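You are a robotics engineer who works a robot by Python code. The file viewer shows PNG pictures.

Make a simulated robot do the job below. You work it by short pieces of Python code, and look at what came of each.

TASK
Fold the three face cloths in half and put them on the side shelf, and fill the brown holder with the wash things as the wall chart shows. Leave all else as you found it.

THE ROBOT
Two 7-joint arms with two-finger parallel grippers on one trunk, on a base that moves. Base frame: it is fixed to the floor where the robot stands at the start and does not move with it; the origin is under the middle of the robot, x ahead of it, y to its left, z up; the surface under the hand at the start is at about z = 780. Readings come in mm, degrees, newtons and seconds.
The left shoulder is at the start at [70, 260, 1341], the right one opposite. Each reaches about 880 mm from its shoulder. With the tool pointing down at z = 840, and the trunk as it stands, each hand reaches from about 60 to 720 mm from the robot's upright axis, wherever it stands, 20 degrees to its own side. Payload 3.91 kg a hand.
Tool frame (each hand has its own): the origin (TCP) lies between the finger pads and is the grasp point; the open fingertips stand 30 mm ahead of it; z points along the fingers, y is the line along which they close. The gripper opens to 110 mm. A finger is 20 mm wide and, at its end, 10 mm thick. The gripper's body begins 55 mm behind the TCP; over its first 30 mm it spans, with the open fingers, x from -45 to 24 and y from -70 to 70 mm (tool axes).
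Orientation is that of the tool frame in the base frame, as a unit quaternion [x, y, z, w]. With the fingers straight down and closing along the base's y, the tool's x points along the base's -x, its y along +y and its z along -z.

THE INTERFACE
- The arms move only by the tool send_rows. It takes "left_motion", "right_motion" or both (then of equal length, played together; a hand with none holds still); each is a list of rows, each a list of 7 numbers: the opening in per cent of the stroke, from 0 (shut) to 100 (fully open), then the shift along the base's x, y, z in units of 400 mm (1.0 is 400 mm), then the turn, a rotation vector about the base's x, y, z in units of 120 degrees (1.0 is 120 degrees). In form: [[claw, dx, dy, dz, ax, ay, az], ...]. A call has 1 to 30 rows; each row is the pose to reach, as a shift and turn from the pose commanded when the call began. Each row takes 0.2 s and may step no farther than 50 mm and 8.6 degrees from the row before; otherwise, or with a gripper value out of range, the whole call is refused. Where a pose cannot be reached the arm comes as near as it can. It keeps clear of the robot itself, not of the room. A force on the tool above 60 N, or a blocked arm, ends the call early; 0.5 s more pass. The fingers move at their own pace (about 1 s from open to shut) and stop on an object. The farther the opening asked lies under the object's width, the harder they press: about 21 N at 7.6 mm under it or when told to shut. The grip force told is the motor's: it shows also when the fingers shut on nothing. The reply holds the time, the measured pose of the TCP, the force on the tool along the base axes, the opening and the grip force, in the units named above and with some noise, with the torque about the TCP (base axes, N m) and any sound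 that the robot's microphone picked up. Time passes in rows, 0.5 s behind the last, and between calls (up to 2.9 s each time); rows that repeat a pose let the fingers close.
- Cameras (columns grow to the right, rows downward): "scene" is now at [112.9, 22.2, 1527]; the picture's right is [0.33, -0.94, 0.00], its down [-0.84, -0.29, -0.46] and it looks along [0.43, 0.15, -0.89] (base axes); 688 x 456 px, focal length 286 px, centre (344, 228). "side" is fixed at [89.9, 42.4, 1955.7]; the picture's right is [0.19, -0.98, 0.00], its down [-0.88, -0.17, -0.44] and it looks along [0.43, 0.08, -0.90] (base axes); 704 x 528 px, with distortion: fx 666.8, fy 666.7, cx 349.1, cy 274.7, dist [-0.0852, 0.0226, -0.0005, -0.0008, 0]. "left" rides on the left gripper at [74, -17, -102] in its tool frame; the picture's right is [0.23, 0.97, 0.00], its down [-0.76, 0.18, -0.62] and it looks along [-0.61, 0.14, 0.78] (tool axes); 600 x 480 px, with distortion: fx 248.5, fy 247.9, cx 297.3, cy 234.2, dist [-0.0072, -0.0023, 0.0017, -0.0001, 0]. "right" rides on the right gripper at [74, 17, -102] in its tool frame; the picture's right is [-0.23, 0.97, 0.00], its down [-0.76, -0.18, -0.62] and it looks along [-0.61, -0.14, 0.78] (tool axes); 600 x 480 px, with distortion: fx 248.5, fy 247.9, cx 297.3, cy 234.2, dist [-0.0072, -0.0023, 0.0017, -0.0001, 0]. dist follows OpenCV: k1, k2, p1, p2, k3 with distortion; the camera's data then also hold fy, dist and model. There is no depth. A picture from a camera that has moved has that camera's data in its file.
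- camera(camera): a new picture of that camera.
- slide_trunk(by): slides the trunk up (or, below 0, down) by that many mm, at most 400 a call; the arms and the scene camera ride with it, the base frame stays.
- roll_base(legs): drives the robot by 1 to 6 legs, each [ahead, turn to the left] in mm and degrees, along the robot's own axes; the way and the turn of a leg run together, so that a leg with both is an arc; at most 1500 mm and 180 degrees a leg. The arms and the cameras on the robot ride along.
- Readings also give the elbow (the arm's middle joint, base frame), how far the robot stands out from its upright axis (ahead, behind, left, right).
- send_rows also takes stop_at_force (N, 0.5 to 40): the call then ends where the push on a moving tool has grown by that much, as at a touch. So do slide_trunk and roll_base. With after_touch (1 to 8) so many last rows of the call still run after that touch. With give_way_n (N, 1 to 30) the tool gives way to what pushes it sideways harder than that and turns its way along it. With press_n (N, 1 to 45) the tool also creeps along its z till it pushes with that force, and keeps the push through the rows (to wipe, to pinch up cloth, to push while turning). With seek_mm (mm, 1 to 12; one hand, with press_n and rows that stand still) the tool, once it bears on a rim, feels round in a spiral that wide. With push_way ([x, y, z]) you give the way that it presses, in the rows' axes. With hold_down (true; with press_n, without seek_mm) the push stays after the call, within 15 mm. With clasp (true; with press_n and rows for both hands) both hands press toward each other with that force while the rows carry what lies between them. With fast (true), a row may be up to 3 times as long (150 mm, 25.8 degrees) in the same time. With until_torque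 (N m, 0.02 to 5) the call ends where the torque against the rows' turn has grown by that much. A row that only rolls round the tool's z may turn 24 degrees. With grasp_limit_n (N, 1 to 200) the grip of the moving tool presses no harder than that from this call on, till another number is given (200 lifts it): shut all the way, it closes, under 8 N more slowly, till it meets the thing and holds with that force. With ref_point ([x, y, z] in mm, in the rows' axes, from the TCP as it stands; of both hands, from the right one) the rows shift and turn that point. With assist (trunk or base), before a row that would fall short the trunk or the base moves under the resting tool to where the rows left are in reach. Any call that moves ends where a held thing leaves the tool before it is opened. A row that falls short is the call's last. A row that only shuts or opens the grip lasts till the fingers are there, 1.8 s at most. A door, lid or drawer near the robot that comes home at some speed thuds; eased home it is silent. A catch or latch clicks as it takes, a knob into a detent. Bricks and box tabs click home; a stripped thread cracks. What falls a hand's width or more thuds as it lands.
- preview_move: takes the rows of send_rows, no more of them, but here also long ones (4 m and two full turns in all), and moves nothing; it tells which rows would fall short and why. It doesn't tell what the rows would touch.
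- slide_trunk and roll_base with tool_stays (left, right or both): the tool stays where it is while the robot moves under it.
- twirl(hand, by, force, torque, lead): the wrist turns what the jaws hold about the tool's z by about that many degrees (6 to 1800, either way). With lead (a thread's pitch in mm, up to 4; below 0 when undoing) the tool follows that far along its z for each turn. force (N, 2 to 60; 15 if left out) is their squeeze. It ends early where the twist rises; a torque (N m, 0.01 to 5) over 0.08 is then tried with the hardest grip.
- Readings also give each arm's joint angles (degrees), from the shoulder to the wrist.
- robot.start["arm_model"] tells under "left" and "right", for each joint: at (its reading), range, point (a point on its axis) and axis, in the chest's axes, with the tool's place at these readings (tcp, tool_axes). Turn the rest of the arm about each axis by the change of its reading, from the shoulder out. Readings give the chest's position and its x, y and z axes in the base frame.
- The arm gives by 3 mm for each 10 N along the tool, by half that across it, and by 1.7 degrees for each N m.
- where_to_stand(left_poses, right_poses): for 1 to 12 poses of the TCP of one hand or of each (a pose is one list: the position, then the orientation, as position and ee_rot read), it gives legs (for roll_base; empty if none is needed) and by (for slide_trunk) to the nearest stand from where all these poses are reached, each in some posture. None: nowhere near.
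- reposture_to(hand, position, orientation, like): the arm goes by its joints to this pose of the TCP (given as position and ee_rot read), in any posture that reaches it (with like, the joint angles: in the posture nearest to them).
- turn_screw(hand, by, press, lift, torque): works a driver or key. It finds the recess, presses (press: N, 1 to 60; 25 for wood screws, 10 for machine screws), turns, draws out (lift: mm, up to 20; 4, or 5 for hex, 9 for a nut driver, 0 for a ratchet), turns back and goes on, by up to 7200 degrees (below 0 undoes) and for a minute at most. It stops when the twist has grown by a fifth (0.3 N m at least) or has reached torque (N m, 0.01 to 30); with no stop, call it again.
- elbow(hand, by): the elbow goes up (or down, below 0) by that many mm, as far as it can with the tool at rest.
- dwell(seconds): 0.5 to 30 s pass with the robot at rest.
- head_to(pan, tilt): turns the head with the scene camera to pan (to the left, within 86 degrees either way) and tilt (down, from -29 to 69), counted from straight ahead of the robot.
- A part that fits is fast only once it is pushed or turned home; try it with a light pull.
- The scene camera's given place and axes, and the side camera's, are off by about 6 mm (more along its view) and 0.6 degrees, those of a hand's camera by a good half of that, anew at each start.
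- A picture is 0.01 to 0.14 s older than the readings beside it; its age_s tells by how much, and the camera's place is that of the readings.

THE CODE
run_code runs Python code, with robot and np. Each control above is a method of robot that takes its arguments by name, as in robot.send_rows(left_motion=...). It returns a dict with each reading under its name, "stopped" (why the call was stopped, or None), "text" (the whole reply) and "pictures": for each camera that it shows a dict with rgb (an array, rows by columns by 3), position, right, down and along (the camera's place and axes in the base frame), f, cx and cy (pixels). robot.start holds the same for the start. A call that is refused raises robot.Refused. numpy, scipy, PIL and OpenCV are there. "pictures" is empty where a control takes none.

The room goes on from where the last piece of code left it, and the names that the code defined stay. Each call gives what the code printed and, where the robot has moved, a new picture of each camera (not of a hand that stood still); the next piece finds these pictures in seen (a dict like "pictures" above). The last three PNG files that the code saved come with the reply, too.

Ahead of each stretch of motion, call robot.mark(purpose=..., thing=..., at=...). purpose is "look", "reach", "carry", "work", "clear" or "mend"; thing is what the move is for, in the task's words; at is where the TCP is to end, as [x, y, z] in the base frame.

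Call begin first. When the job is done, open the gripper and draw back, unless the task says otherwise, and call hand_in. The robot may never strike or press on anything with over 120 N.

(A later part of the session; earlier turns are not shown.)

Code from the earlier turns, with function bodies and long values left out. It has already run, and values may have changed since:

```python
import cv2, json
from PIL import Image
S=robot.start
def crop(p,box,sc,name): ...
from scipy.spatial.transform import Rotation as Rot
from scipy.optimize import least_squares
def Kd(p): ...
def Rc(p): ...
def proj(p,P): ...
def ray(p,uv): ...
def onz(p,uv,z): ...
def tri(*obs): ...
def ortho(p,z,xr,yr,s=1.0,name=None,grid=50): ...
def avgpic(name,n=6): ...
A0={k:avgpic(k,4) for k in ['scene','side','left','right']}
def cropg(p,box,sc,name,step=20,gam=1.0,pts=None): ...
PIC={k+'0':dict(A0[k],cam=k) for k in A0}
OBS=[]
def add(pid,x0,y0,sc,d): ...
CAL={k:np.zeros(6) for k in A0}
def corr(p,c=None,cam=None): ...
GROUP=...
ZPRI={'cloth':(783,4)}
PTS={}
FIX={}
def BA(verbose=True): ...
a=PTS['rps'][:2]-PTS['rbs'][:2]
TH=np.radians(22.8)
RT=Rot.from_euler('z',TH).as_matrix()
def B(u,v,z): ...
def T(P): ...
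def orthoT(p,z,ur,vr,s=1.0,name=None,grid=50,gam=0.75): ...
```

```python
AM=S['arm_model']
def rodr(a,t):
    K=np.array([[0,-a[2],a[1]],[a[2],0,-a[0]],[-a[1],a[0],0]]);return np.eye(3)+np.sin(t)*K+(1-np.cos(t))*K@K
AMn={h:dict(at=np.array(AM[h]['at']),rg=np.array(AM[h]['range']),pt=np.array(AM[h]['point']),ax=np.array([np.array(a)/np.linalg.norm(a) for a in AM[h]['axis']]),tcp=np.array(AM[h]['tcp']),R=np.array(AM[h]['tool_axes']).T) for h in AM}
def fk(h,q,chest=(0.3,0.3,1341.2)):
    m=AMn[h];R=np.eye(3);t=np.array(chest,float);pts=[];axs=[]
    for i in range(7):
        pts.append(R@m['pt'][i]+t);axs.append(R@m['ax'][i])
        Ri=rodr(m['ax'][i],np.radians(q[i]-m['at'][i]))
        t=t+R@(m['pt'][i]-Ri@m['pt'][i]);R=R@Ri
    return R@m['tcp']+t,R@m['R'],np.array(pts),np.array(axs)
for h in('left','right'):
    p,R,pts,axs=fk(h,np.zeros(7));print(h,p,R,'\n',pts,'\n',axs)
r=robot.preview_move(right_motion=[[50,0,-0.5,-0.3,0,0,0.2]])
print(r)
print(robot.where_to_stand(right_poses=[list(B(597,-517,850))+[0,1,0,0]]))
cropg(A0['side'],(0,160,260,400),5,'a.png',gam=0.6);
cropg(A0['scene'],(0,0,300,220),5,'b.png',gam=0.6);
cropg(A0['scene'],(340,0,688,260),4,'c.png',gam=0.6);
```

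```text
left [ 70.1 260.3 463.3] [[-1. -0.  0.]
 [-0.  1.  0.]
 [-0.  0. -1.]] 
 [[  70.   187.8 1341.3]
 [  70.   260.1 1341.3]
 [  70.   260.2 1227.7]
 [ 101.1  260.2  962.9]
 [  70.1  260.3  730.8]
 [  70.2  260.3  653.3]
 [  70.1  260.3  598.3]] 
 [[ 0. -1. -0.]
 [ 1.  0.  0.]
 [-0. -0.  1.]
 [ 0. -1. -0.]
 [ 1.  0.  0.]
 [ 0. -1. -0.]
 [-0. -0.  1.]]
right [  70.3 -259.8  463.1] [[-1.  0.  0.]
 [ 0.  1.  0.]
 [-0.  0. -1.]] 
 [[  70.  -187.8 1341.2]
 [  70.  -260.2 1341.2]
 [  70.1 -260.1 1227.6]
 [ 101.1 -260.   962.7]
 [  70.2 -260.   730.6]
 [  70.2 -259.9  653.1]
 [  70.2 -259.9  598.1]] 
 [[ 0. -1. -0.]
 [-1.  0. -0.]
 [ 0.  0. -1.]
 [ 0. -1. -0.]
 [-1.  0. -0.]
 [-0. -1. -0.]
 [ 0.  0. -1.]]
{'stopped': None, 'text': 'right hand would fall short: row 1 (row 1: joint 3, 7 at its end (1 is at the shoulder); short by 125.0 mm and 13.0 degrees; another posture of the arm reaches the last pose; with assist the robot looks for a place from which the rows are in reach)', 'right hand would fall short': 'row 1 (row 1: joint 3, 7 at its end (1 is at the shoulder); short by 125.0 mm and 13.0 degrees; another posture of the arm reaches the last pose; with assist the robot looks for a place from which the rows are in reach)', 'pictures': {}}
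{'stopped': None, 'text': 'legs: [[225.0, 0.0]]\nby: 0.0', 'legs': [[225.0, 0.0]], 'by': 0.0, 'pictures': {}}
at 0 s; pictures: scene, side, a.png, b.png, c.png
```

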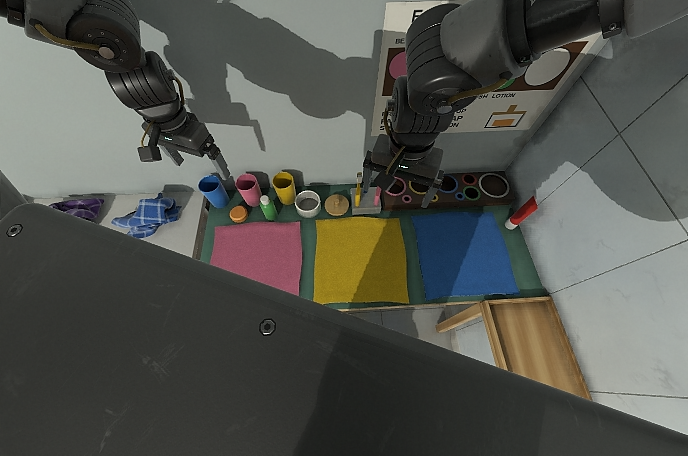

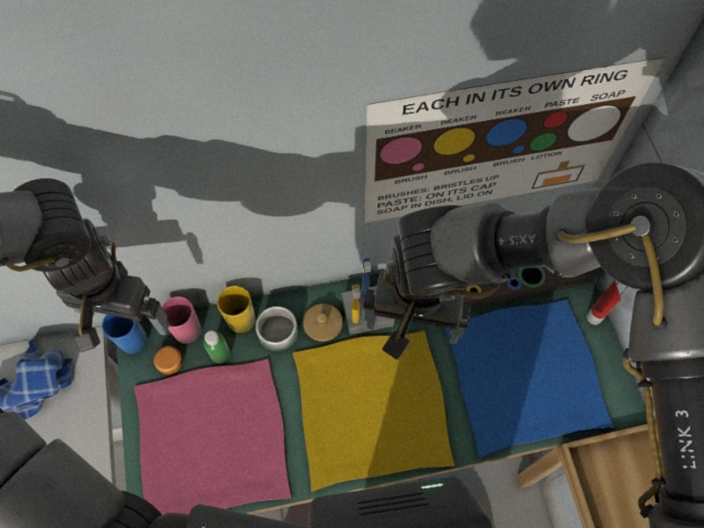

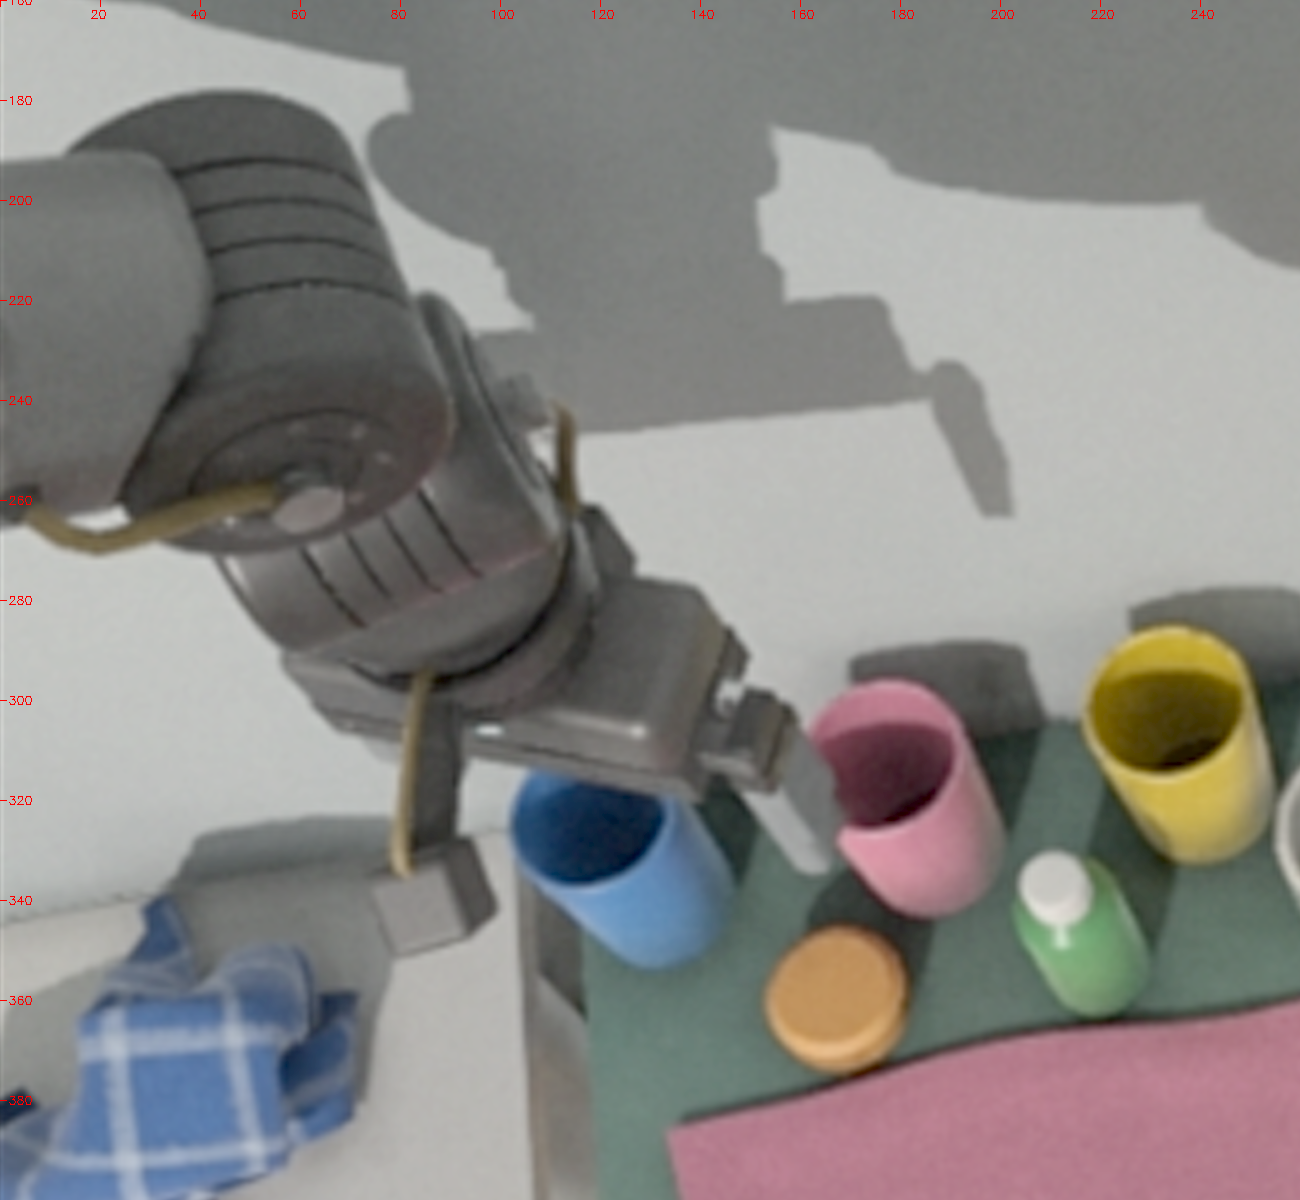

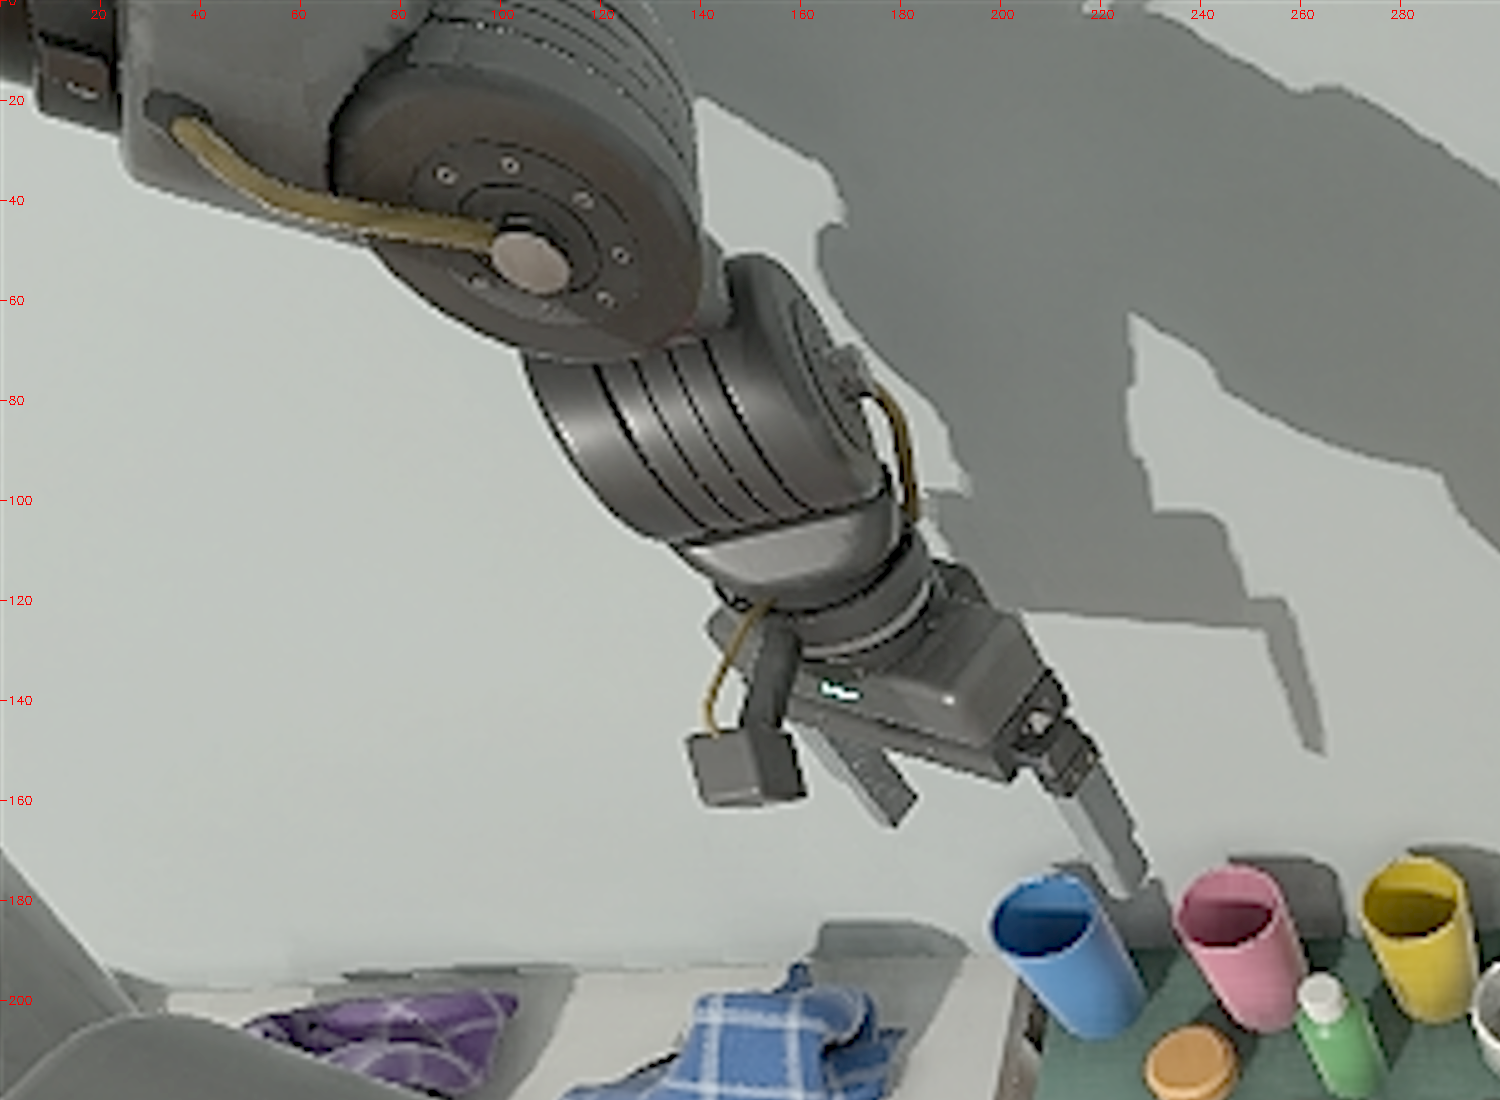

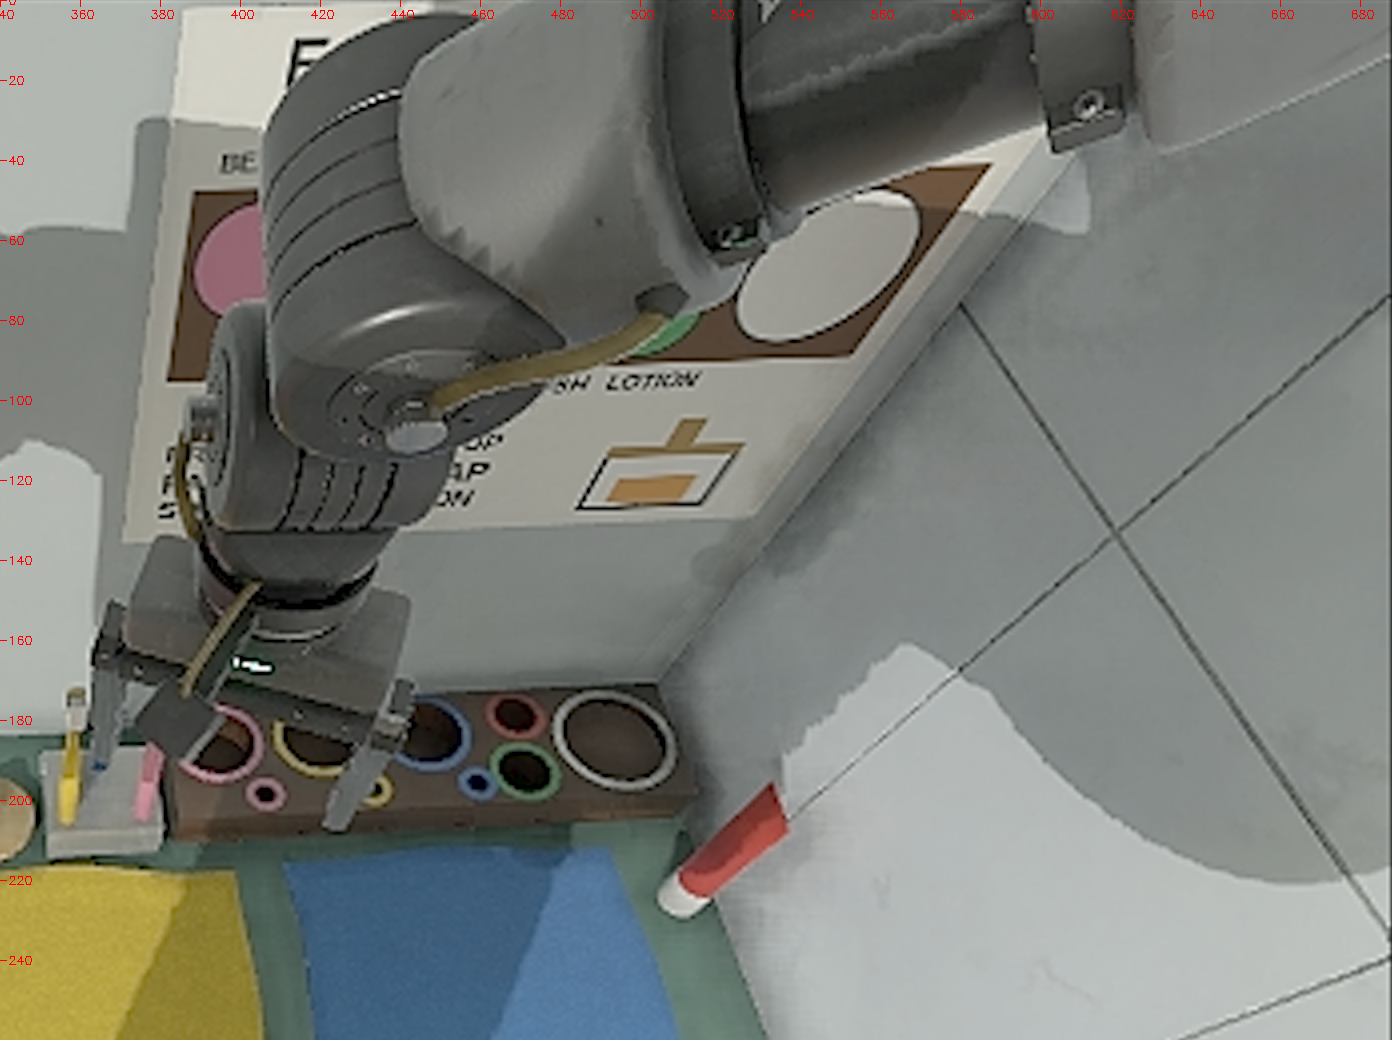

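```python
R0=np.array([[-1,0,0],[0,1,0],[0,0,-1.]])
def ori(yaw=0,pitch=0,roll=0,az=None,tilt=0):
    # base-frame tool matrix; yaw in table axes; pitch: fingers lean ahead (away from camera side); roll: fingers lean to the left; az/tilt: lean toward a table azimuth
    M=Rot.from_euler('z',yaw,degrees=True).as_matrix()@Rot.from_euler('x',roll,degrees=True).as_matrix()@Rot.from_euler('y',-pitch,degrees=True).as_matrix()@R0
    if az is not None:
        a=np.radians(az); M=Rot.from_rotvec(np.radians(tilt)*np.array([np.sin(a),-np.cos(a),0])).as_matrix()@M
    return RT@M
def ikstep(h,q,P,R,chest,it=40,tol=0.3):
    q=np.array(q,float);rg=AMn[h]['rg']
    for _ in range(it):
        p,Rr,pts,axs=fk(h,q,chest)
        e=np.r_[P-p,200*Rot.from_matrix(R@Rr.T).as_rotvec()]
        n=np.linalg.norm(e)
        if n<tol: break
        if n>80: e*=80/n
        J=np.r_[np.cross(axs,p-pts).T,200*axs.T]
        free=np.ones(7,bool)
        for k in range(3):
            Jf=J*free; dq=np.degrees(Jf.T@np.linalg.solve(Jf@Jf.T+100*np.eye(6),e))
            bad=((q+dq<rg[:,0]+1)&(dq<0))|((q+dq>rg[:,1]-1)&(dq>0))
            if not bad.any(): break
            free&=~bad
        q=np.clip(q+dq,rg[:,0]+1,rg[:,1]-1)
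    return q,n
def spheres(h,q,chest):
    p,R,pts,axs=fk(h,q,chest); L=[]
    for t in(0.3,0.55,0.8): L.append((pts[1]*(1-t)+pts[3]*t,48))
    for s in(-1,1): L.append((pts[3]+s*25*axs[3],60))
    for t in(0.33,0.66): L.append((pts[3]*(1-t)+pts[4]*t,42))
    for s in(-1,1): L.append((pts[4]+s*22*axs[4],47)); L.append((pts[5]+s*20*axs[5],42))
    L.append((pts[6],38))
    for y in(-38,0,38): L.append((p+R@[-10,y,-85],38))
    L.append((p+R@[82,17 if h=='right' else -17,-110],22))
    return np.array([l[0] for l in L]),np.array([l[1] for l in L])
def clear(h,q,chest,arm_only=True):
    c,r=spheres(h,q,chest); t=c@RT
    n=12 if arm_only else len(r)
    wall=min((657-t[:n,0]-r[:n]).min(),(t[:n,1]+573-r[:n]).min())
    tab=(t[:n,2]-r[:n]-800).min()
    d=c-np.array(chest); lo=np.array([-130,-170,-260]);hi=np.array([135,170,90])
    body=(np.linalg.norm(d-np.clip(d,lo,hi),axis=1)-r)[2:].min()
    col=(np.linalg.norm(d[:,:2]-np.clip(d[:,:2],[-150,-90],[60,90]),axis=1)-r)[2:].min()
    return wall,tab,min(body,col)
rng=np.random.default_rng(0)
def iks(h,P,R,chest,n=40):
    rg=AMn[h]['rg'];out=[]
    for _ in range(n):
        q,e=ikstep(h,rng.uniform(rg[:,0],rg[:,1])*0.8,P,R,chest,60)
        if e<0.5: out.append(q)
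    return out
def margin(h,q): rg=AMn[h]['rg']; return np.minimum(q-rg[:,0],rg[:,1]-q).min()
def show(h,P,R,zc,n=30,k=4):
    ch=(0,0,zc);L=iks(h,P,R,ch,n);L=[(min(min(clear(h,q,ch))/3,margin(h,q)),q) for q in L];L.sort(key=lambda a:-a[0])
    print(h,T(P),zc,len(L))
    for s,q in L[:k]: print('   ',round(s),q.round(),np.round(clear(h,q,ch)),'elb',T(fk(h,q,ch)[2][3]).round())
for zc in(1341,1280):
  for yaw in(0,180):
    print('yaw',yaw)
    show('right',B(40,-520,905),ori(yaw,az=-90,tilt=35),zc,k=2)
    show('left',B(215,-520,905),ori(yaw,az=-90,tilt=35),zc,k=2)
    show('right',B(310,200,812),ori(yaw),zc,k=2)
    show('left',B(485,-380,812),ori(yaw),zc,k=2)
```

```text
yaw 0
right [  40. -520.  905.] 1341 14
    8 [-36.  40.   2. 136. -24. -95.  25.] [ 55. 178. 150.] elb [-264. -437. 1089.]
    8 [-35.  35.   7. 136. -30. -94.  24.] [ 74. 178. 149.] elb [-263. -413. 1073.]
left [ 215. -520.  905.] 1341 0
right [310. 200. 812.] 1341 0
left [ 485. -380.  812.] 1341 0
yaw 180
right [  40. -520.  905.] 1341 11
    8 [ -36.   45.   -3.  136.  -18.  -95. -154.] [ 29. 178. 150.] elb [-261. -463. 1105.]
    2 [ -18.   -2.   47.  136.  -82.  -92. -164.] [ 84. 109.  56.] elb [-129. -239.  974.]
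left [ 215. -520.  905.] 1341 0
right [310. 200. 812.] 1341 0
left [ 485. -380.  812.] 1341 0
yaw 0
right [  40. -520.  905.] 1280 0
left [ 215. -520.  905.] 1280 0
right [310. 200. 812.] 1280 0
left [ 485. -380.  812.] 1280 0
yaw 180
right [  40. -520.  905.] 1280 0
left [ 215. -520.  905.] 1280 0
right [310. 200. 812.] 1280 0
left [ 485. -380.  812.] 1280 0
at 0 s; pictures: none, as the robot has not moved
```

```python
import time
def fkN(h,Q):
    m=AMn[h];N=len(Q);R=np.tile(np.eye(3),(N,1,1));t=np.zeros((N,3));pts=[];axs=[]
    for i in range(7):
        pts.append(R@m['pt'][i]+t);axs.append(R@m['ax'][i])
        Ri=Rot.from_rotvec(np.radians(Q[:,i]-m['at'][i])[:,None]*m['ax'][i]).as_matrix()
        t=t+np.einsum('nij,nj->ni',R,m['pt'][i]-Ri@m['pt'][i]);R=R@Ri
    return R@m['tcp']+t,R@m['R'],np.stack(pts,1),np.stack(axs,1)
rg=AMn['left']['rg']
Q=rng.uniform(rg[:,0]+3,rg[:,1]-3,(1500000,7))
p,R,pts,axs=fkN('left',Q)
ok=(R[:,2,2]<-np.cos(np.radians(6)))
# simple body check on elbow and forearm
lo=np.array([-130,-170,-260]);hi=np.array([135,170,90])
for c in (pts[:,3],(pts[:,3]+pts[:,4])/2,pts[:,4],pts[:,5]):
    ok&=np.linalg.norm(c-np.clip(c,lo,hi),axis=1)>55
print(ok.sum())
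# better: solve wrist directly
Q=rng.uniform(rg[:,0]+3,rg[:,1]-3,(3000000,7));Q[:,4:]=0
p,R,pts,axs=fkN('left',Q)
d=np.einsum('nji,j->ni',R,np.array([0,0,-1.]))  # wanted tool z in zero-wrist tool frame
q5=np.degrees(np.arctan2(d[:,1],d[:,2]));q6=np.degrees(np.arcsin(-d[:,0]))
alt=np.abs(q5)>90
q5=np.where(alt,q5-180*np.sign(q5),q5);q6=np.where(alt,np.sign(q6)*180-q6,q6)
Q[:,4]=q5;Q[:,5]=q6
ok=(np.abs(q5)<81)&(np.abs(q6)<112);Q=Q[ok]
p,R,pts,axs=fkN('left',Q);print(R[:5,2,2])
ok=np.ones(len(Q),bool)
for c in (pts[:,3],(pts[:,3]+pts[:,4])/2,pts[:,4],pts[:,5]):
    ok&=np.linalg.norm(c-np.clip(c,lo,hi),axis=1)>55
p=p[ok]
img=np.zeros((2*450,3*600,3),np.uint8)
for k,dz in enumerate((-530,-470,-410,-350,-290,-230)):
    s=np.abs(p[:,2]-dz)<15; oy,ox=(k//3)*450,(k%3)*600
    for x,y in p[s][:,:2]:
        r=int((800-x)/2);c=int((700-y)/2)
        if 0<=r<450 and 0<=c<600: img[oy+r,ox+c]=255
    for y in range(-400,701,100): cv2.line(img,(ox+(700-y)//2,oy),(ox+(700-y)//2,oy+450),(255,0,0) if y==0 else (0,90,0),1)
    for x in range(0,801,100): cv2.line(img,(ox,oy+(800-x)//2),(ox+600,oy+(800-x)//2),(255,0,0) if x==0 else (0,90,0),1)
    cv2.putText(img,str(dz),(ox+5,oy+20),0,0.6,(255,255,0),1)
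Image.fromarray(img).save('a.png')
```

```text
3406
code9:23: RuntimeWarning: invalid value encountered in arcsin
  q5=np.degrees(np.arctan2(d[:,1],d[:,2]));q6=np.degrees(np.arcsin(-d[:,0]))
[-1. -1. -1. -1. -1.]
at 0 s; pictures: a.png
```

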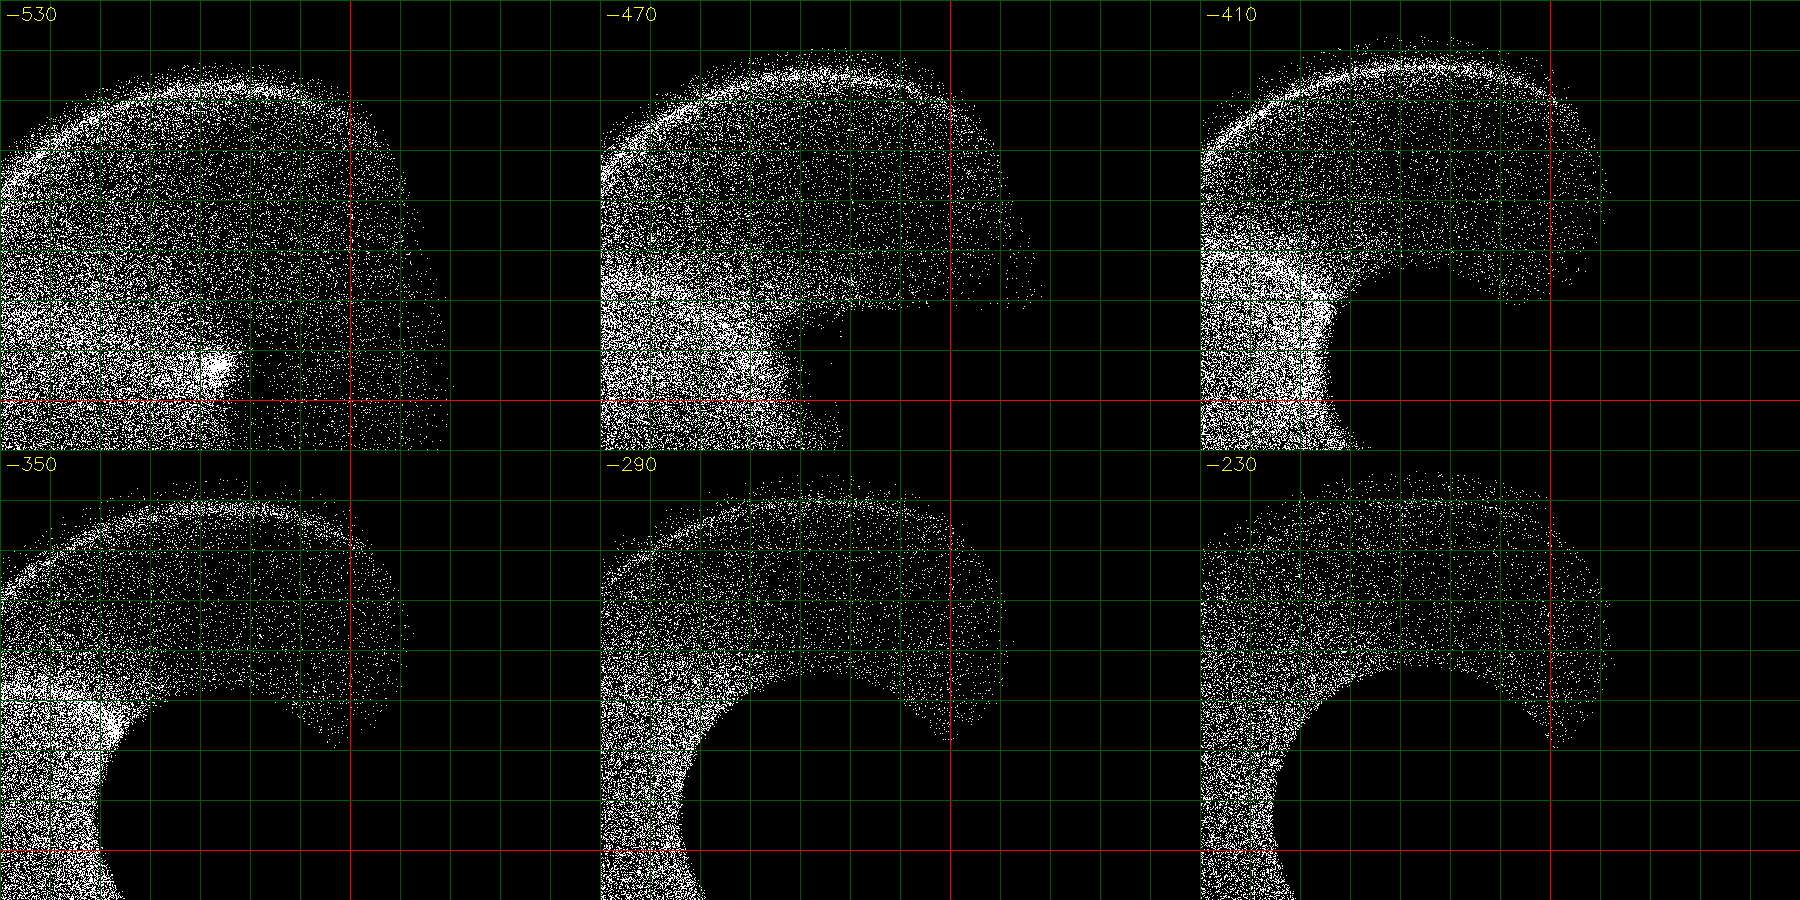

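```python
def Rz(d): return Rot.from_euler('z',d,degrees=True).as_matrix()
def clearH(h,q,H,zc,n=12,org=(0,0)):
    c,r=spheres(h,q,(0,0,zc)); t=c@Rz(H).T+np.array([org[0],org[1],0])
    wall=min((657-t[:n,0]-r[:n]).min(),(t[:n,1]+573-r[:n]).min())
    tab=(t[:n,2]-r[:n]-800).min()
    d=c-np.array([0,0,zc]); lo=np.array([-130,-170,-260]);hi=np.array([135,170,90])
    body=(np.linalg.norm(d-np.clip(d,lo,hi),axis=1)-r)[2:].min()
    return wall,tab,body
def showH(h,uvz,R,H,zc,n=40,k=4):
    M=Rz(-H)@RT.T;P=M@B(*uvz);Rr=M@R
    L=iks(h,P,Rr,(0,0,zc),n);L=[(min(min(clearH(h,q,H,zc))/3,margin(h,q)),q) for q in L];L.sort(key=lambda a:-a[0])
    print(h,uvz,'H',H,'zc',zc,'robot frame',P.round(),len(L))
    for s,q in L[:k]: print('   ',round(s),q.round(),np.round(clearH(h,q,H,zc)),'elb',fk(h,q,(0,0,zc))[2][3].round())
    return [q for s,q in L]
zc=1341
showH('right',(398,-185,812),ori(90),-22.8,zc);
showH('left',(398,5,812),ori(-90),-22.8,zc);
showH('right',(398,-185,940),ori(90),-22.8,zc);
showH('right',(25,-520,905),ori(0,az=-90,tilt=35),-60,zc);
showH('left',(215,-520,905),ori(180,az=-90,tilt=35),-60,zc);
showH('left',(215,-436,815),ori(180,az=-90,tilt=40),-60,zc);
showH('right',(303,-380,812),ori(0),-55,zc);
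showH('left',(493,-380,812),ori(180),-55,zc);
```

```text
right (398, -185, 812) H -22.8 zc 1341 robot frame [439. -16. 812.] 22
    21 [  68.   -2. -114.   76.  -62.  -15.   55.] [142. 109. 172.] elb [ 416. -221. 1190.]
    20 [  67.   -1. -112.   75.  -64.  -17.   54.] [141. 109. 170.] elb [ 413. -224. 1183.]
    20 [  67.   -1. -112.   75.  -64.  -17.   54.] [141. 109. 170.] elb [ 413. -225. 1183.]
    19 [  72.   -4. -121.   77.  -57.  -11.   60.] [146. 109. 174.] elb [ 422. -210. 1209.]
left (398, 5, 812) H -22.8 zc 1341 robot frame [365. 159. 812.] 15
    23 [  71.   18. -124.  105.  -54.  -27.  106.] [ 76. 109. 199.] elb [ 411.  355. 1205.]
    12 [  -5.   -2.  -13.  107.  -11. -103.  -43.] [202. 101.  39.] elb [ 69. 242. 962.]
    12 [  -5.   -2.  -13.  107.  -12. -103.  -43.] [202. 101.  39.] elb [ 69. 242. 962.]
    11 [ 56.  24. -99. 103. -73. -35.  98.] [ 99. 109. 196.] elb [ 363.  388. 1138.]
right (398, -185, 940) H -22.8 zc 1341 robot frame [439. -16. 940.] 8
    20 [  91.   -3. -121.   97.  -59.   -3.   76.] [129. 237. 194.] elb [ 447. -216. 1329.]
    19 [  92.   -4. -124.   97.  -56.   -2.   77.] [132. 237. 193.] elb [ 446. -211. 1337.]
    15 [  84.    0. -111.   95.  -69.   -8.   72.] [118. 237. 197.] elb [ 445. -234. 1292.]
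    13 [  83.    1. -109.   95.  -71.   -8.   71.] [117. 237. 197.] elb [ 444. -236. 1285.]
right (25, -520, 905) H -60 zc 1341 robot frame [ 463. -238.  905.] 15
    17 [ 21.  33. -57. 117.   3. -98.  -6.] [ 92. 163. 151.] elb [ 203. -446. 1038.]
    17 [ 28.  36. -70. 117.  22. -98. -14.] [ 66. 176. 143.] elb [ 230. -458. 1059.]
    17 [ 28.  36. -71. 117.  24. -98. -15.] [ 64. 176. 143.] elb [ 232. -458. 1060.]
    17 [ 29.  36. -72. 117.  25. -98. -15.] [ 62. 176. 142.] elb [ 234. -458. 1061.]
left (215, -520, 905) H -60 zc 1341 robot frame [558. -74. 905.] 20
    27 [ 52.   4. -75.  79. -45. -54.   5.] [ 92. 178. 149.] elb [ 372.  255. 1112.]
    27 [ 51.   4. -75.  79. -45. -55.   4.] [ 92. 178. 148.] elb [ 371.  255. 1110.]
    27 [ 51.   4. -74.  79. -45. -55.   4.] [ 92. 178. 146.] elb [ 369.  255. 1108.]
    26 [ 62.   3. -91.  79. -44. -47.  21.] [ 92. 178. 170.] elb [ 404.  251. 1161.]
left (215, -436, 815) H -60 zc 1341 robot frame [485. -32. 815.] 22
    27 [ 27.  12. -72.  87.  -2. -56. -41.] [186.  80. 102.] elb [ 249.  307. 1010.]
    27 [ 36.  13. -84.  87.  -5. -55. -25.] [164.  80. 128.] elb [ 292.  317. 1039.]
    27 [ 22.  10. -65.  87.   1. -56. -50.] [186.  80.  86.] elb [225. 297. 996.]
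    27 [ 32.  13. -79.  87.  -4. -56. -31.] [172.  80. 119.] elb [ 276.  315. 1027.]
right (303, -380, 812) H -55 zc 1341 robot frame [485.  30. 812.] 26
    13 [  63.  -10. -102.   51.  -68.  -17.   96.] [ 89. 109. 147.] elb [ 395. -166. 1169.]
    13 [  64.  -10. -104.   52.  -67.  -14.   97.] [ 89. 109. 149.] elb [ 397. -164. 1173.]
    12 [  66.  -11. -108.   53.  -65.  -11.  100.] [ 90. 109. 151.] elb [ 399. -162. 1180.]
    12 [  66.  -11. -111.   53.  -64.  -10.  101.] [ 91. 109. 152.] elb [ 401. -160. 1185.]
left (493, -380, 812) H -55 zc 1341 robot frame [594. 186. 812.] 29
    25 [ 39.   2. -10.  47. -57. -81. -62.] [ 80. 109. 126.] elb [ 331.  271. 1066.]
    22 [  68.    9. -105.   44.  -62.   -3.    2.] [ 91. 109. 193.] elb [ 417.  291. 1191.]
    22 [ 33.  -1.  -4.  55. -34. -88. -87.] [102. 109.  97.] elb [ 302.  249. 1041.]
    21 [ 33.  -2.  -4.  56. -32. -89. -88.] [102. 109.  96.] elb [ 301.  248. 1040.]
at 0 s; pictures: none, as the robot has not moved
```

```python
from scipy.spatial.transform import Slerp
def pair(c,phi,tilt,sp=190):
    # c: table coords of the middle between the TCPs; phi: table azimuth of 'ahead' (closing direction); tilt: fingers lean ahead
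    d=np.array([-np.sin(np.radians(phi)),np.cos(np.radians(phi)),0])*sp/2;c=np.array(c,float)
    return {'left':(RT@(c+d),ori(phi-90,az=phi,tilt=tilt)),'right':(RT@(c-d),ori(phi+90,az=phi,tilt=tilt))}
def simpair(q,keys,zc,show=True):
    q=dict(q);res=[]
    for a,b in zip(keys[:-1],keys[1:]):
        a=np.array(a,float);b=np.array(b,float);n=int(max(np.linalg.norm((b-a)[:3])/25,np.abs((b-a)[3:]).max()/4,1))+1
        w={h:[1e9,1e9,1e9,0,1e9] for h in q}
        for t in np.linspace(0,1,n+1)[1:]:
            k=a+(b-a)*t;H=k[5];M=Rz(-H)@RT.T;pp=pair(k[:3],k[3],k[4])
            for h in q:
                q[h],e=ikstep(h,q[h],M@pp[h][0],M@pp[h][1],(0,0,zc))
                c=clearH(h,q[h],H,zc);w[h]=[min(w[h][0],c[0]),min(w[h][1],c[1]),min(w[h][2],c[2]),max(w[h][3],e),min(w[h][4],margin(h,q[h]))]
        if show:
            print(b)
            for h in q: print('   ',h,q[h].round(),'wall,tab,body,err,marg',np.round(w[h]),'elb',fk(h,q[h],(0,0,zc))[2][3].round())
    return q
def rot2(c,d): return list(Rz(d)@np.array(c,float))
qy={'left':[65,20,-115,104,-60,-30,102],'right':[68,-2,-114,76,-62,-15,55]}
for Hs in(-58,-70):
    print('=====',Hs)
    c1=[400,-190,950]
    keys=[[398,-90,812,0,0,-22.8],[398,-90,812,0,0,-22.8],[398,-90,900,0,10,-22.8],c1+[-40,35,-22.8],rot2(c1,Hs+22.8)+[-40+Hs+22.8,35,Hs],[125,-520,930,-90,35,Hs],[125,-436,815,-90,40,Hs]]
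    q=simpair(qy,keys,1341)
```

```text
===== -58
[398.  -90.  812.    0.    0.  -22.8]
    left [  66.   21. -115.  104.  -61.  -30.  103.] wall,tab,body,err,marg [ 81. 109. 198.   0.  23.] elb [ 396.  371. 1181.]
    right [  68.   -2. -114.   76.  -62.  -15.   55.] wall,tab,body,err,marg [142. 109. 172.   0.  21.] elb [ 416. -221. 1190.]
[398.  -90.  900.    0.   10.  -22.8]
    left [  76.   16. -116.  122.  -78.  -35.  131.] wall,tab,body,err,marg [ 69. 131. 152.   0.   6.] elb [ 426.  339. 1236.]
    right [  76.    3. -110.   97.  -68.  -25.   70.] wall,tab,body,err,marg [106. 131. 179.   0.  16.] elb [ 436. -252. 1242.]
[ 400.  -190.   950.   -40.    35.   -22.8]
    left [  80.   13. -114.  116.  -64.  -55.   81.] wall,tab,body,err,marg [ 69. 199. 152.   0.   3.] elb [ 437.  318. 1263.]
    right [  91.  -16. -139.  122.  -82.  -38.  164.] wall,tab,body,err,marg [ 85. 198. 102.   0.   2.] elb [ 428. -137. 1326.]
[ 217.3 -385.8  950.   -75.2   35.   -58. ]
    left [  80.   13. -114.  116.  -64.  -55.   81.] wall,tab,body,err,marg [ 61. 223. 163.   0.  14.] elb [ 437.  319. 1263.]
    right [  92.  -17. -139.  122.  -81.  -38.  165.] wall,tab,body,err,marg [ 66. 223.  82.   2.   1.] elb [ 427. -133. 1330.]
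[ 125. -520.  930.  -90.   35.  -58.]
    left [  78.   -3. -113.   81.  -41.  -35.   43.] wall,tab,body,err,marg [ 92. 203. 185.   0.  20.] elb [ 436.  213. 1251.]
    right [  92.    5. -145.  119.  -72.  -43.  153.] wall,tab,body,err,marg [-24. 203. 112.   0.   1.] elb [ 449. -276. 1327.]
[ 125. -436.  815.  -90.   40.  -58.]
    left [  67.    1. -129.   86.  -13.  -48.   32.] wall,tab,body,err,marg [108.  80. 173.   0.  18.] elb [ 410.  243. 1174.]
    right [  69.   -4. -146.  104.  -83.  -51.  166.] wall,tab,body,err,marg [-14.  83. 120.  13.   1.] elb [ 411. -217. 1181.]
===== -70
[398.  -90.  812.    0.    0.  -22.8]
    left [  66.   21. -115.  104.  -61.  -30.  103.] wall,tab,body,err,marg [ 81. 109. 198.   0.  23.] elb [ 396.  371. 1181.]
    right [  68.   -2. -114.   76.  -62.  -15.   55.] wall,tab,body,err,marg [142. 109. 172.   0.  21.] elb [ 416. -221. 1190.]
[398.  -90.  900.    0.   10.  -22.8]
    left [  76.   16. -116.  122.  -78.  -35.  131.] wall,tab,body,err,marg [ 69. 131. 152.   0.   6.] elb [ 426.  339. 1236.]
    right [  76.    3. -110.   97.  -68.  -25.   70.] wall,tab,body,err,marg [106. 131. 179.   0.  16.] elb [ 436. -252. 1242.]
[ 400.  -190.   950.   -40.    35.   -22.8]
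    left [  80.   13. -114.  116.  -64.  -55.   81.] wall,tab,body,err,marg [ 69. 199. 152.   0.   3.] elb [ 437.  318. 1263.]
    right [  91.  -16. -139.  122.  -82.  -38.  164.] wall,tab,body,err,marg [ 85. 198. 102.   0.   2.] elb [ 428. -137. 1326.]
[ 132.4 -422.6  950.   -87.2   35.   -70. ]
    left [  80.   13. -114.  116.  -64.  -55.   81.] wall,tab,body,err,marg [ 62. 223. 144.   0.   8.] elb [ 436.  319. 1263.]
    right [  92.  -17. -140.  122.  -80.  -38.  165.] wall,tab,body,err,marg [ 56. 223.  75.  11.   1.] elb [ 426. -131. 1331.]
[ 125. -520.  930.  -90.   35.  -70.]
    left [  79.   11. -113.   94.  -45.  -43.   52.] wall,tab,body,err,marg [ 92. 203. 212.   0.  26.] elb [ 437.  305. 1256.]
    right [  92.   -3. -140.  109.  -66.  -39.  136.] wall,tab,body,err,marg [  9. 203. 127.   0.   7.] elb [ 447. -221. 1333.]
[ 125. -436.  815.  -90.   40.  -70.]
    left [  68.   12. -132.   95.  -10.  -57.   37.] wall,tab,body,err,marg [108.  80. 195.   0.  15.] elb [ 408.  317. 1179.]
    right [  69.  -13. -145.   95.  -80.  -51.  152.] wall,tab,body,err,marg [ 17.  80. 123.   0.   2.] elb [ 402. -159. 1187.]
at 0 s; pictures: none, as the robot has not moved
```

```python
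def fam(h,P,R,H,zc,n=60):
    M=Rz(-H)@RT.T;L=iks(h,M@P,M@R,(0,0,zc),n)
    L.sort(key=lambda q:fk(h,q,(0,0,zc))[2][3][2]);last=-1e9
    print(h,(M@P).round(),H,zc)
    for q in L:
        e=fk(h,q,(0,0,zc))[2][3]
        if e[2]-last>22: print('   ',q.round(),round(margin(h,q)),np.round(clearH(h,q,H,zc)),e.round());last=e[2]
zc=1425
for k in ([398,-90,812,0,0,-22.8],[125,-520,920,-90,35,-76],[125,-436,815,-90,40,-76]):
    pp=pair(k[:3],k[3],k[4])
    for h in pp: fam(h,*pp[h],k[5],zc)
```

```text
left [365. 159. 812.] -22.8 1425
    [ -4.   1. -19.  92.   3. -88. -51.] 24 [204. 109.  50.] [  73.  258. 1045.]
    [   3.  -20.   -4.   82.   80.  -70. -141.] 3 [202. 109. -26.] [ 117.  127. 1073.]
    [ 23.  20. -53.  83. -76. -59.  56.] 8 [148. 109. 136.] [ 230.  364. 1097.]
    [ 30.  22. -67.  84. -72. -51.  64.] 12 [145. 109. 156.] [ 262.  377. 1120.]
    [ 42.  23. -89.  86. -64. -41.  74.] 20 [146. 109. 178.] [ 310.  381. 1158.]
    [  60.   17. -122.   88.  -47.  -28.   92.] 25 [104. 109. 195.] [ 380.  347. 1224.]
    [  65.   13. -134.   89.  -40.  -24.   98.] 13 [100. 109. 195.] [ 400.  322. 1248.]
right [439. -16. 812.] -22.8 1425
    [ 14.  -9. -32.  66.   1. -83. -80.] 14 [214. 109.  -3.] [ 185. -183. 1072.]
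    [  14.  -22.  -23.   57.   53.  -73. -136.] 1 [203. 109. -22.] [ 183. -108. 1096.]
    [ 34.  -2. -56.  53. -63. -60.  -3.] 21 [174. 109.  81.] [ 295. -222. 1121.]
    [ 42.  -1. -75.  52. -65. -45.  13.] 19 [168. 109. 106.] [ 328. -222. 1150.]
    [ 52.  -3. -99.  54. -61. -27.  30.] 20 [175. 109. 128.] [ 362. -212. 1188.]
    [  59.   -6. -118.   57.  -54.  -14.   43.] 17 [178. 109. 140.] [ 382. -196. 1218.]
    [  68.  -14. -146.   62.  -36.    1.   65.] 1 [193. 109. 149.] [ 397. -153. 1266.]
left [558.  88. 920.] -76 1425
    [ 10.  -4. -23.  88.  12. -64. -93.] 19 [ 92. 193.  20.] [ 162.  221. 1059.]
    [   8.  -21.   -4.   87.   26.  -59. -130.] 2 [ 92. 193. -33.] [ 147.  119. 1081.]
    [ 27.  17. -53.  88. -19. -62. -29.] 40 [ 92. 193. 131.] [ 253.  347. 1104.]
    [ 34.  20. -64.  88. -25. -60. -13.] 43 [ 93. 193. 157.] [ 287.  365. 1132.]
    [ 45.  22. -79.  87. -29. -56.   5.] 45 [ 92. 193. 183.] [ 329.  374. 1173.]
    [ 51.  22. -89.  87. -30. -53.  15.] 45 [ 92. 193. 194.] [ 353.  373. 1199.]
    [  62.   19. -106.   87.  -29.  -49.   31.] 41 [ 92. 193. 206.] [ 389.  358. 1245.]
    [  74.   12. -129.   87.  -26.  -43.   51.] 18 [ 93. 193. 209.] [ 426.  313. 1306.]
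    [  81.    5. -142.   88.  -22.  -40.   64.] 5 [ 92. 193. 203.] [ 439.  272. 1339.]
right [512. -97. 920.] -76 1425
    [   9.  -10.  -37.   86.   66.  -58. -108.] 13 [ 92. 193. -12.] [ 153. -176. 1064.]
    [ 25.  11. -71.  90.  49. -80. -55.] 34 [ 92. 184.  97.] [ 237. -306. 1087.]
    [ 30.  17. -72.  93.   6. -83. -11.] 32 [ 93. 193. 135.] [ 265. -345. 1111.]
    [ 37.  17. -71.  91. -37. -81.  29.] 34 [ 77. 193. 148.] [ 298. -343. 1133.]
    [ 50.  14. -86.  87. -65. -73.  69.] 19 [ 54. 193. 166.] [ 357. -319. 1184.]
    [ 55.  12. -94.  86. -68. -68.  79.] 16 [ 55. 193. 173.] [ 376. -309. 1206.]
    [  61.    9. -105.   86.  -68.  -62.   89.] 16 [ 46. 193. 180.] [ 397. -292. 1235.]
    [  68.    5. -118.   87.  -65.  -55.   99.] 19 [ 39. 193. 184.] [ 416. -266. 1270.]
left [476. 108. 815.] -76 1425
    [ -2.   2. -26.  82.  10. -40. -87.] 25 [186.  80.  49.] [  84.  256. 1046.]
    [ 12.  18. -60.  82.  14. -44. -52.] 41 [186.  80. 118.] [ 164.  353. 1069.]
    [ 24.  23. -80.  82.  14. -47. -32.] 46 [167.  80. 145.] [ 220.  378. 1097.]
    [  41.   23. -108.   82.   12.  -51.   -4.] 39 [155.  80. 171.] [ 300.  378. 1147.]
    [  48.   20. -120.   82.   10.  -52.    9.] 27 [156.  80. 178.] [ 332.  364. 1171.]
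    [  55.   16. -131.   82.    7.  -53.   23.] 16 [166.  80. 180.] [ 360.  342. 1195.]
    [  62.    9. -146.   82.    2.  -54.   43.] 1 [186.  80. 178.] [ 390.  299. 1225.]
right [430. -76. 815.] -76 1425
    [  2.  -2. -54.  74.  56. -45. -74.] 21 [186.  81.  23.] [ 104. -220. 1049.]
    [  -9.  -21.  -19.   77.   41.  -25. -102.] 2 [186.  80. -27.] [  47. -117. 1074.]
    [  35.   12. -107.   80.   24.  -77.    5.] 35 [151.  80. 117.] [ 276. -312. 1110.]
    [  42.   11. -111.   81.  -11.  -78.   42.] 34 [119.  81. 132.] [ 315. -301. 1138.]
    [  52.   -1. -125.   76.  -51.  -69.   94.] 22 [102.  80. 130.] [ 358. -229. 1180.]
    [  59.  -13. -145.   74.  -58.  -55.  120.] 2 [115.  80. 126.] [ 369. -159. 1214.]
at 0 s; pictures: none, as the robot has not moved
```

```python
from scipy.interpolate import PchipInterpolator
ST=dict(S)
def upd(r):
    for k,v in r.items():
        if k not in('pictures',): ST[k]=v
    return r
def cur(h): return np.array(ST[h+'_position'],float),Rot.from_quat(ST[h+'_ee_rot']).as_matrix()
def qn(h): return np.array(ST[h+'_joint angles'],float)
def Hn(): return ST['robot x, y, heading'][2]-22.8
def chestT(): return np.array(ST['chest position'],float),np.array(ST['chest axes'],float).T
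def report(hs=('left','right')):
    print('stopped',ST.get('stopped'),'base',ST['robot x, y, heading'],'chest',ST['chest position'],'out',ST['stands out'])
    for h in hs:
        P,R=cur(h);print(h,'T',T(P),'z',np.array2string(T(R[:,2]),precision=3),'x',np.array2string(T(R[:,0]),precision=3),'open',ST[h+'_opening'],'gf',ST[h+'_gripper_force'],'F',T(ST[h+'_wrist_force']),'\n    q',qn(h).round(),'elbT',T(ST[h+'_elbow']).round())
def dense(P0,R0_,o0,wps,blend=25):
    # wps: list of (P,R,open_mm); piecewise path with rounded corners; returns samples
    Ps=[np.array(P0,float)]+[np.array(w[0],float) for w in wps];Rs=[R0_]+[w[1] for w in wps];Os=[o0]+[w[2] for w in wps]
    X=[];
    for i in range(len(wps)):
        rv=Rot.from_matrix(Rs[i+1]@Rs[i].T).as_rotvec()
        for t in np.linspace(0,1,101)[(1 if i else 0):]:
            X.append((Ps[i]+(Ps[i+1]-Ps[i])*t,Rot.from_rotvec(rv*t).as_matrix()@Rs[i],Os[i]+(Os[i+1]-Os[i])*t))
    return X
def plan(moves,v=40,w=7.5,vs=None,smooth=True,hold=0,start=None):
    # moves: {hand:[(P,R,open),...]} equal lengths; vs: speed of each leg in mm/row
    D={h:dense(*(start[h] if start else (*cur(h),OPEN[h])),m) for h,m in moves.items()}
    n=len(next(iter(D.values())));cost=np.zeros(n)
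    for h,X in D.items():
        P=np.array([x[0] for x in X]);R=Rot.from_matrix([x[1] for x in X])
        vv=np.repeat(vs,100) if vs is not None else v
        c=np.maximum(np.linalg.norm(np.diff(P,axis=0),axis=1)/vv,np.degrees((R[1:]*R[:-1].inv()).magnitude())/w)
        c=np.maximum(c,np.abs(np.diff([x[2] for x in X]))/30)
        cost[1:]=np.maximum(cost[1:],c)
    s=np.cumsum(cost+1e-9);N=max(int(np.ceil(s[-1])),1);ts=np.arange(-1,N+2)/N*s[-1]
    out={}
    for h,X in D.items():
        idx=np.interp(ts,s,np.arange(n))
        P=np.array([np.interp(idx,np.arange(n),[x[0][k] for x in X]) for k in range(3)]).T
        R=Slerp(np.arange(n),Rot.from_matrix([x[1] for x in X]))(idx);O=np.interp(idx,np.arange(n),[x[2] for x in X])
        if smooth:
            L=[((P[i-1]+P[i])/2,Rot.concatenate([R[i-1],R[i]]).mean().as_matrix(),(O[i-1]+O[i])/2) for i in range(2,N+3)]
        else: L=[(P[i],R[i].as_matrix(),O[i]) for i in range(2,N+2)]
        out[h]=L+[L[-1]]*hold
    return out
def torows(h,L):
    P0,R0_=cur(h);rows=[];prev=np.zeros(3)
    for P,R,o in L:
        rv=Rot.from_matrix(R@R0_.T).as_rotvec();a=np.linalg.norm(rv)
        if a>1e-6:
            alt=rv*(a-2*np.pi)/a
            if np.linalg.norm(alt-prev)<np.linalg.norm(rv-prev): rv=alt
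        prev=rv
        rows.append([float(np.clip(o/1.1,0,100))]+list(map(float,(P-P0)/400))+list(map(float,np.degrees(rv)/120)))
    return rows
OPEN={'left':110.,'right':110.}
def preview(pl):
    r=robot.preview_move(**{h+'_motion':torows(h,L[:30]) for h,L in pl.items()});print('preview:',r['text'])
def go(pl,**kw):
    n=len(next(iter(pl.values())));k=int(np.ceil(n/30));m=int(np.ceil(n/k))
    for i in range(0,n,m):
        r=upd(robot.send_rows(**{h+'_motion':torows(h,L[i:i+m]) for h,L in pl.items()},**kw))
        for h,L in pl.items(): OPEN[h]=L[i:i+m][-1][2]
        extra={k:v for k,v in r.items() if k not in S}
        if extra: print(extra)
        if r['stopped']: print('STOPPED',r['stopped']);break
    return r
def sim(pl,q0=None,every=4):
    c,Rch=chestT();H=Hn();org=T(c)[:2];out={}
    for h,L in pl.items():
        q=qn(h) if q0 is None else np.array(q0[h],float);w=[1e9,1e9,1e9,0,1e9]
        for i,(P,R,o) in enumerate(L):
            q,e=ikstep(h,q,Rch.T@(P-c)+[0,0,c[2]],Rch.T@R,(0,0,c[2]))
            cl=clearH(h,q,H,c[2],org=org);w=[min(w[0],cl[0]),min(w[1],cl[1]),min(w[2],cl[2]),max(w[3],e),min(w[4],margin(h,q))]
        print('sim',h,len(L),'rows; end',q.round(),'min wall,tab,body,err,marg',np.round(w),'elbT',(Rz(H)@fk(h,q,(0,0,c[2]))[2][3]).round());out[h]=q
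    return out
# left arm: joint-linear path check
zc=1411
for tgt,like in (((398,5,960),[55,22,-100,115,-70,-40,95]),((380,60,980),[50,30,-90,120,-75,-40,95])):
    qt,e=ikstep('left',like,B(*tgt),ori(-90),(0,0,zc));print(qt.round(),e)
    for t in np.linspace(0,1,9):
        q=qn('left')*(1-t)+qt*t;p,R,pts,_=fk('left',q,(0,0,zc));print('  ',T(p).round(),np.array2string(T(R[:,2]),precision=2),np.round(clearH('left',q,-22.8,zc,n=16)))
```

```text
[  66.   24. -100.  116.  -82.  -28.  114.] 0.006239753788960548
   [ 544.  264. 1116.] [ 0.  0. -1.] [ 49. 363. 299.]
   [ 526.  351. 1105.] [ 0.03  0.02 -1.  ] [ 71. 351. 323.]
   [ 483.  383. 1061.] [-0.01 -0.03 -1.  ] [101. 307. 324.]
   [ 439.  356. 1003.] [-0.09 -0.12 -0.99] [123. 244. 291.]
   [405. 283. 955.] [-0.18 -0.21 -0.96] [129. 188. 245.]
   [382. 192. 930.] [-0.25 -0.24 -0.94] [127. 158. 200.]
   [369. 107. 927.] [-0.28 -0.2  -0.94] [126. 155. 172.]
   [371.  44. 938.] [-0.21 -0.11 -0.97] [106. 174. 167.]
   [398.   5. 960.] [ 0.  0. -1.] [ 74. 207. 186.]
[  74.   29. -111.  128.  -75.  -29.  121.] 0.004102029544575251
   [ 544.  264. 1116.] [ 0.  0. -1.] [ 49. 363. 299.]
   [ 518.  348. 1106.] [ 0.02  0.01 -1.  ] [ 76. 352. 321.]
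   [ 471.  373. 1065.] [-0.02 -0.04 -1.  ] [111. 310. 311.]
   [ 424.  340. 1012.] [-0.09 -0.14 -0.99] [135. 251. 272.]
   [387. 266. 972.] [-0.17 -0.23 -0.96] [145. 204. 221.]
   [360. 182. 954.] [-0.25 -0.27 -0.93] [147. 180. 175.]
   [343. 112. 954.] [-0.27 -0.23 -0.93] [144. 182. 145.]
   [345.  72. 963.] [-0.2  -0.13 -0.97] [ 93. 199. 138.]
   [380.  60. 980.] [ 0.  0. -1.] [ 61. 227. 145.]
at 0 s; pictures: none, as the robot has not moved
```

```python
robot.mark(purpose='reach',thing='yellow face cloth',at=list(B(393,-185,812)))
upd(robot.slide_trunk(by=65))
pl=plan({'right':[(B(405,-178,1050),ori(-150),80)]},w=8.2)
sim(pl);preview(pl)
go(pl);report()
```

```text
sim right 17 rows; end [  97.   -4. -120.   99.  -59.    2.  -41.] min wall,tab,body,err,marg [135. 347. 157.   0.  11.] elbT [ 329. -366. 1436.]
preview: every row is in reach
{"right joints allow a turn about the tool's z of": [220.0, -140.0]}
stopped None base [-1.8, -0.2, 0.0] chest [0.2, 0.3, 1408.9] out [530.0, 280.0, 650.0, 320.0]
left T [ 543.8  264.9 1110.6] z [ 0.  0. -1.] x [-0.922  0.388  0.   ] open 110.0 gf 0.0 F [0.  0.  0.1] 
    q [-50. 124.  20. 120. -50.   2. 141.] elbT [ 457.  425. 1527.]
right T [ 404.8 -178.5 1050.4] z [-0.002  0.004 -1.   ] x [ 0.865  0.501 -0.   ] open 81.1 gf 0.1 F [-0.1 -0.1  0.1] 
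    q [  96.   -3. -118.   99.  -61.    1.  -42.] elbT [ 328. -370. 1431.]
at 5 s; pictures: scene, right, left, side
```

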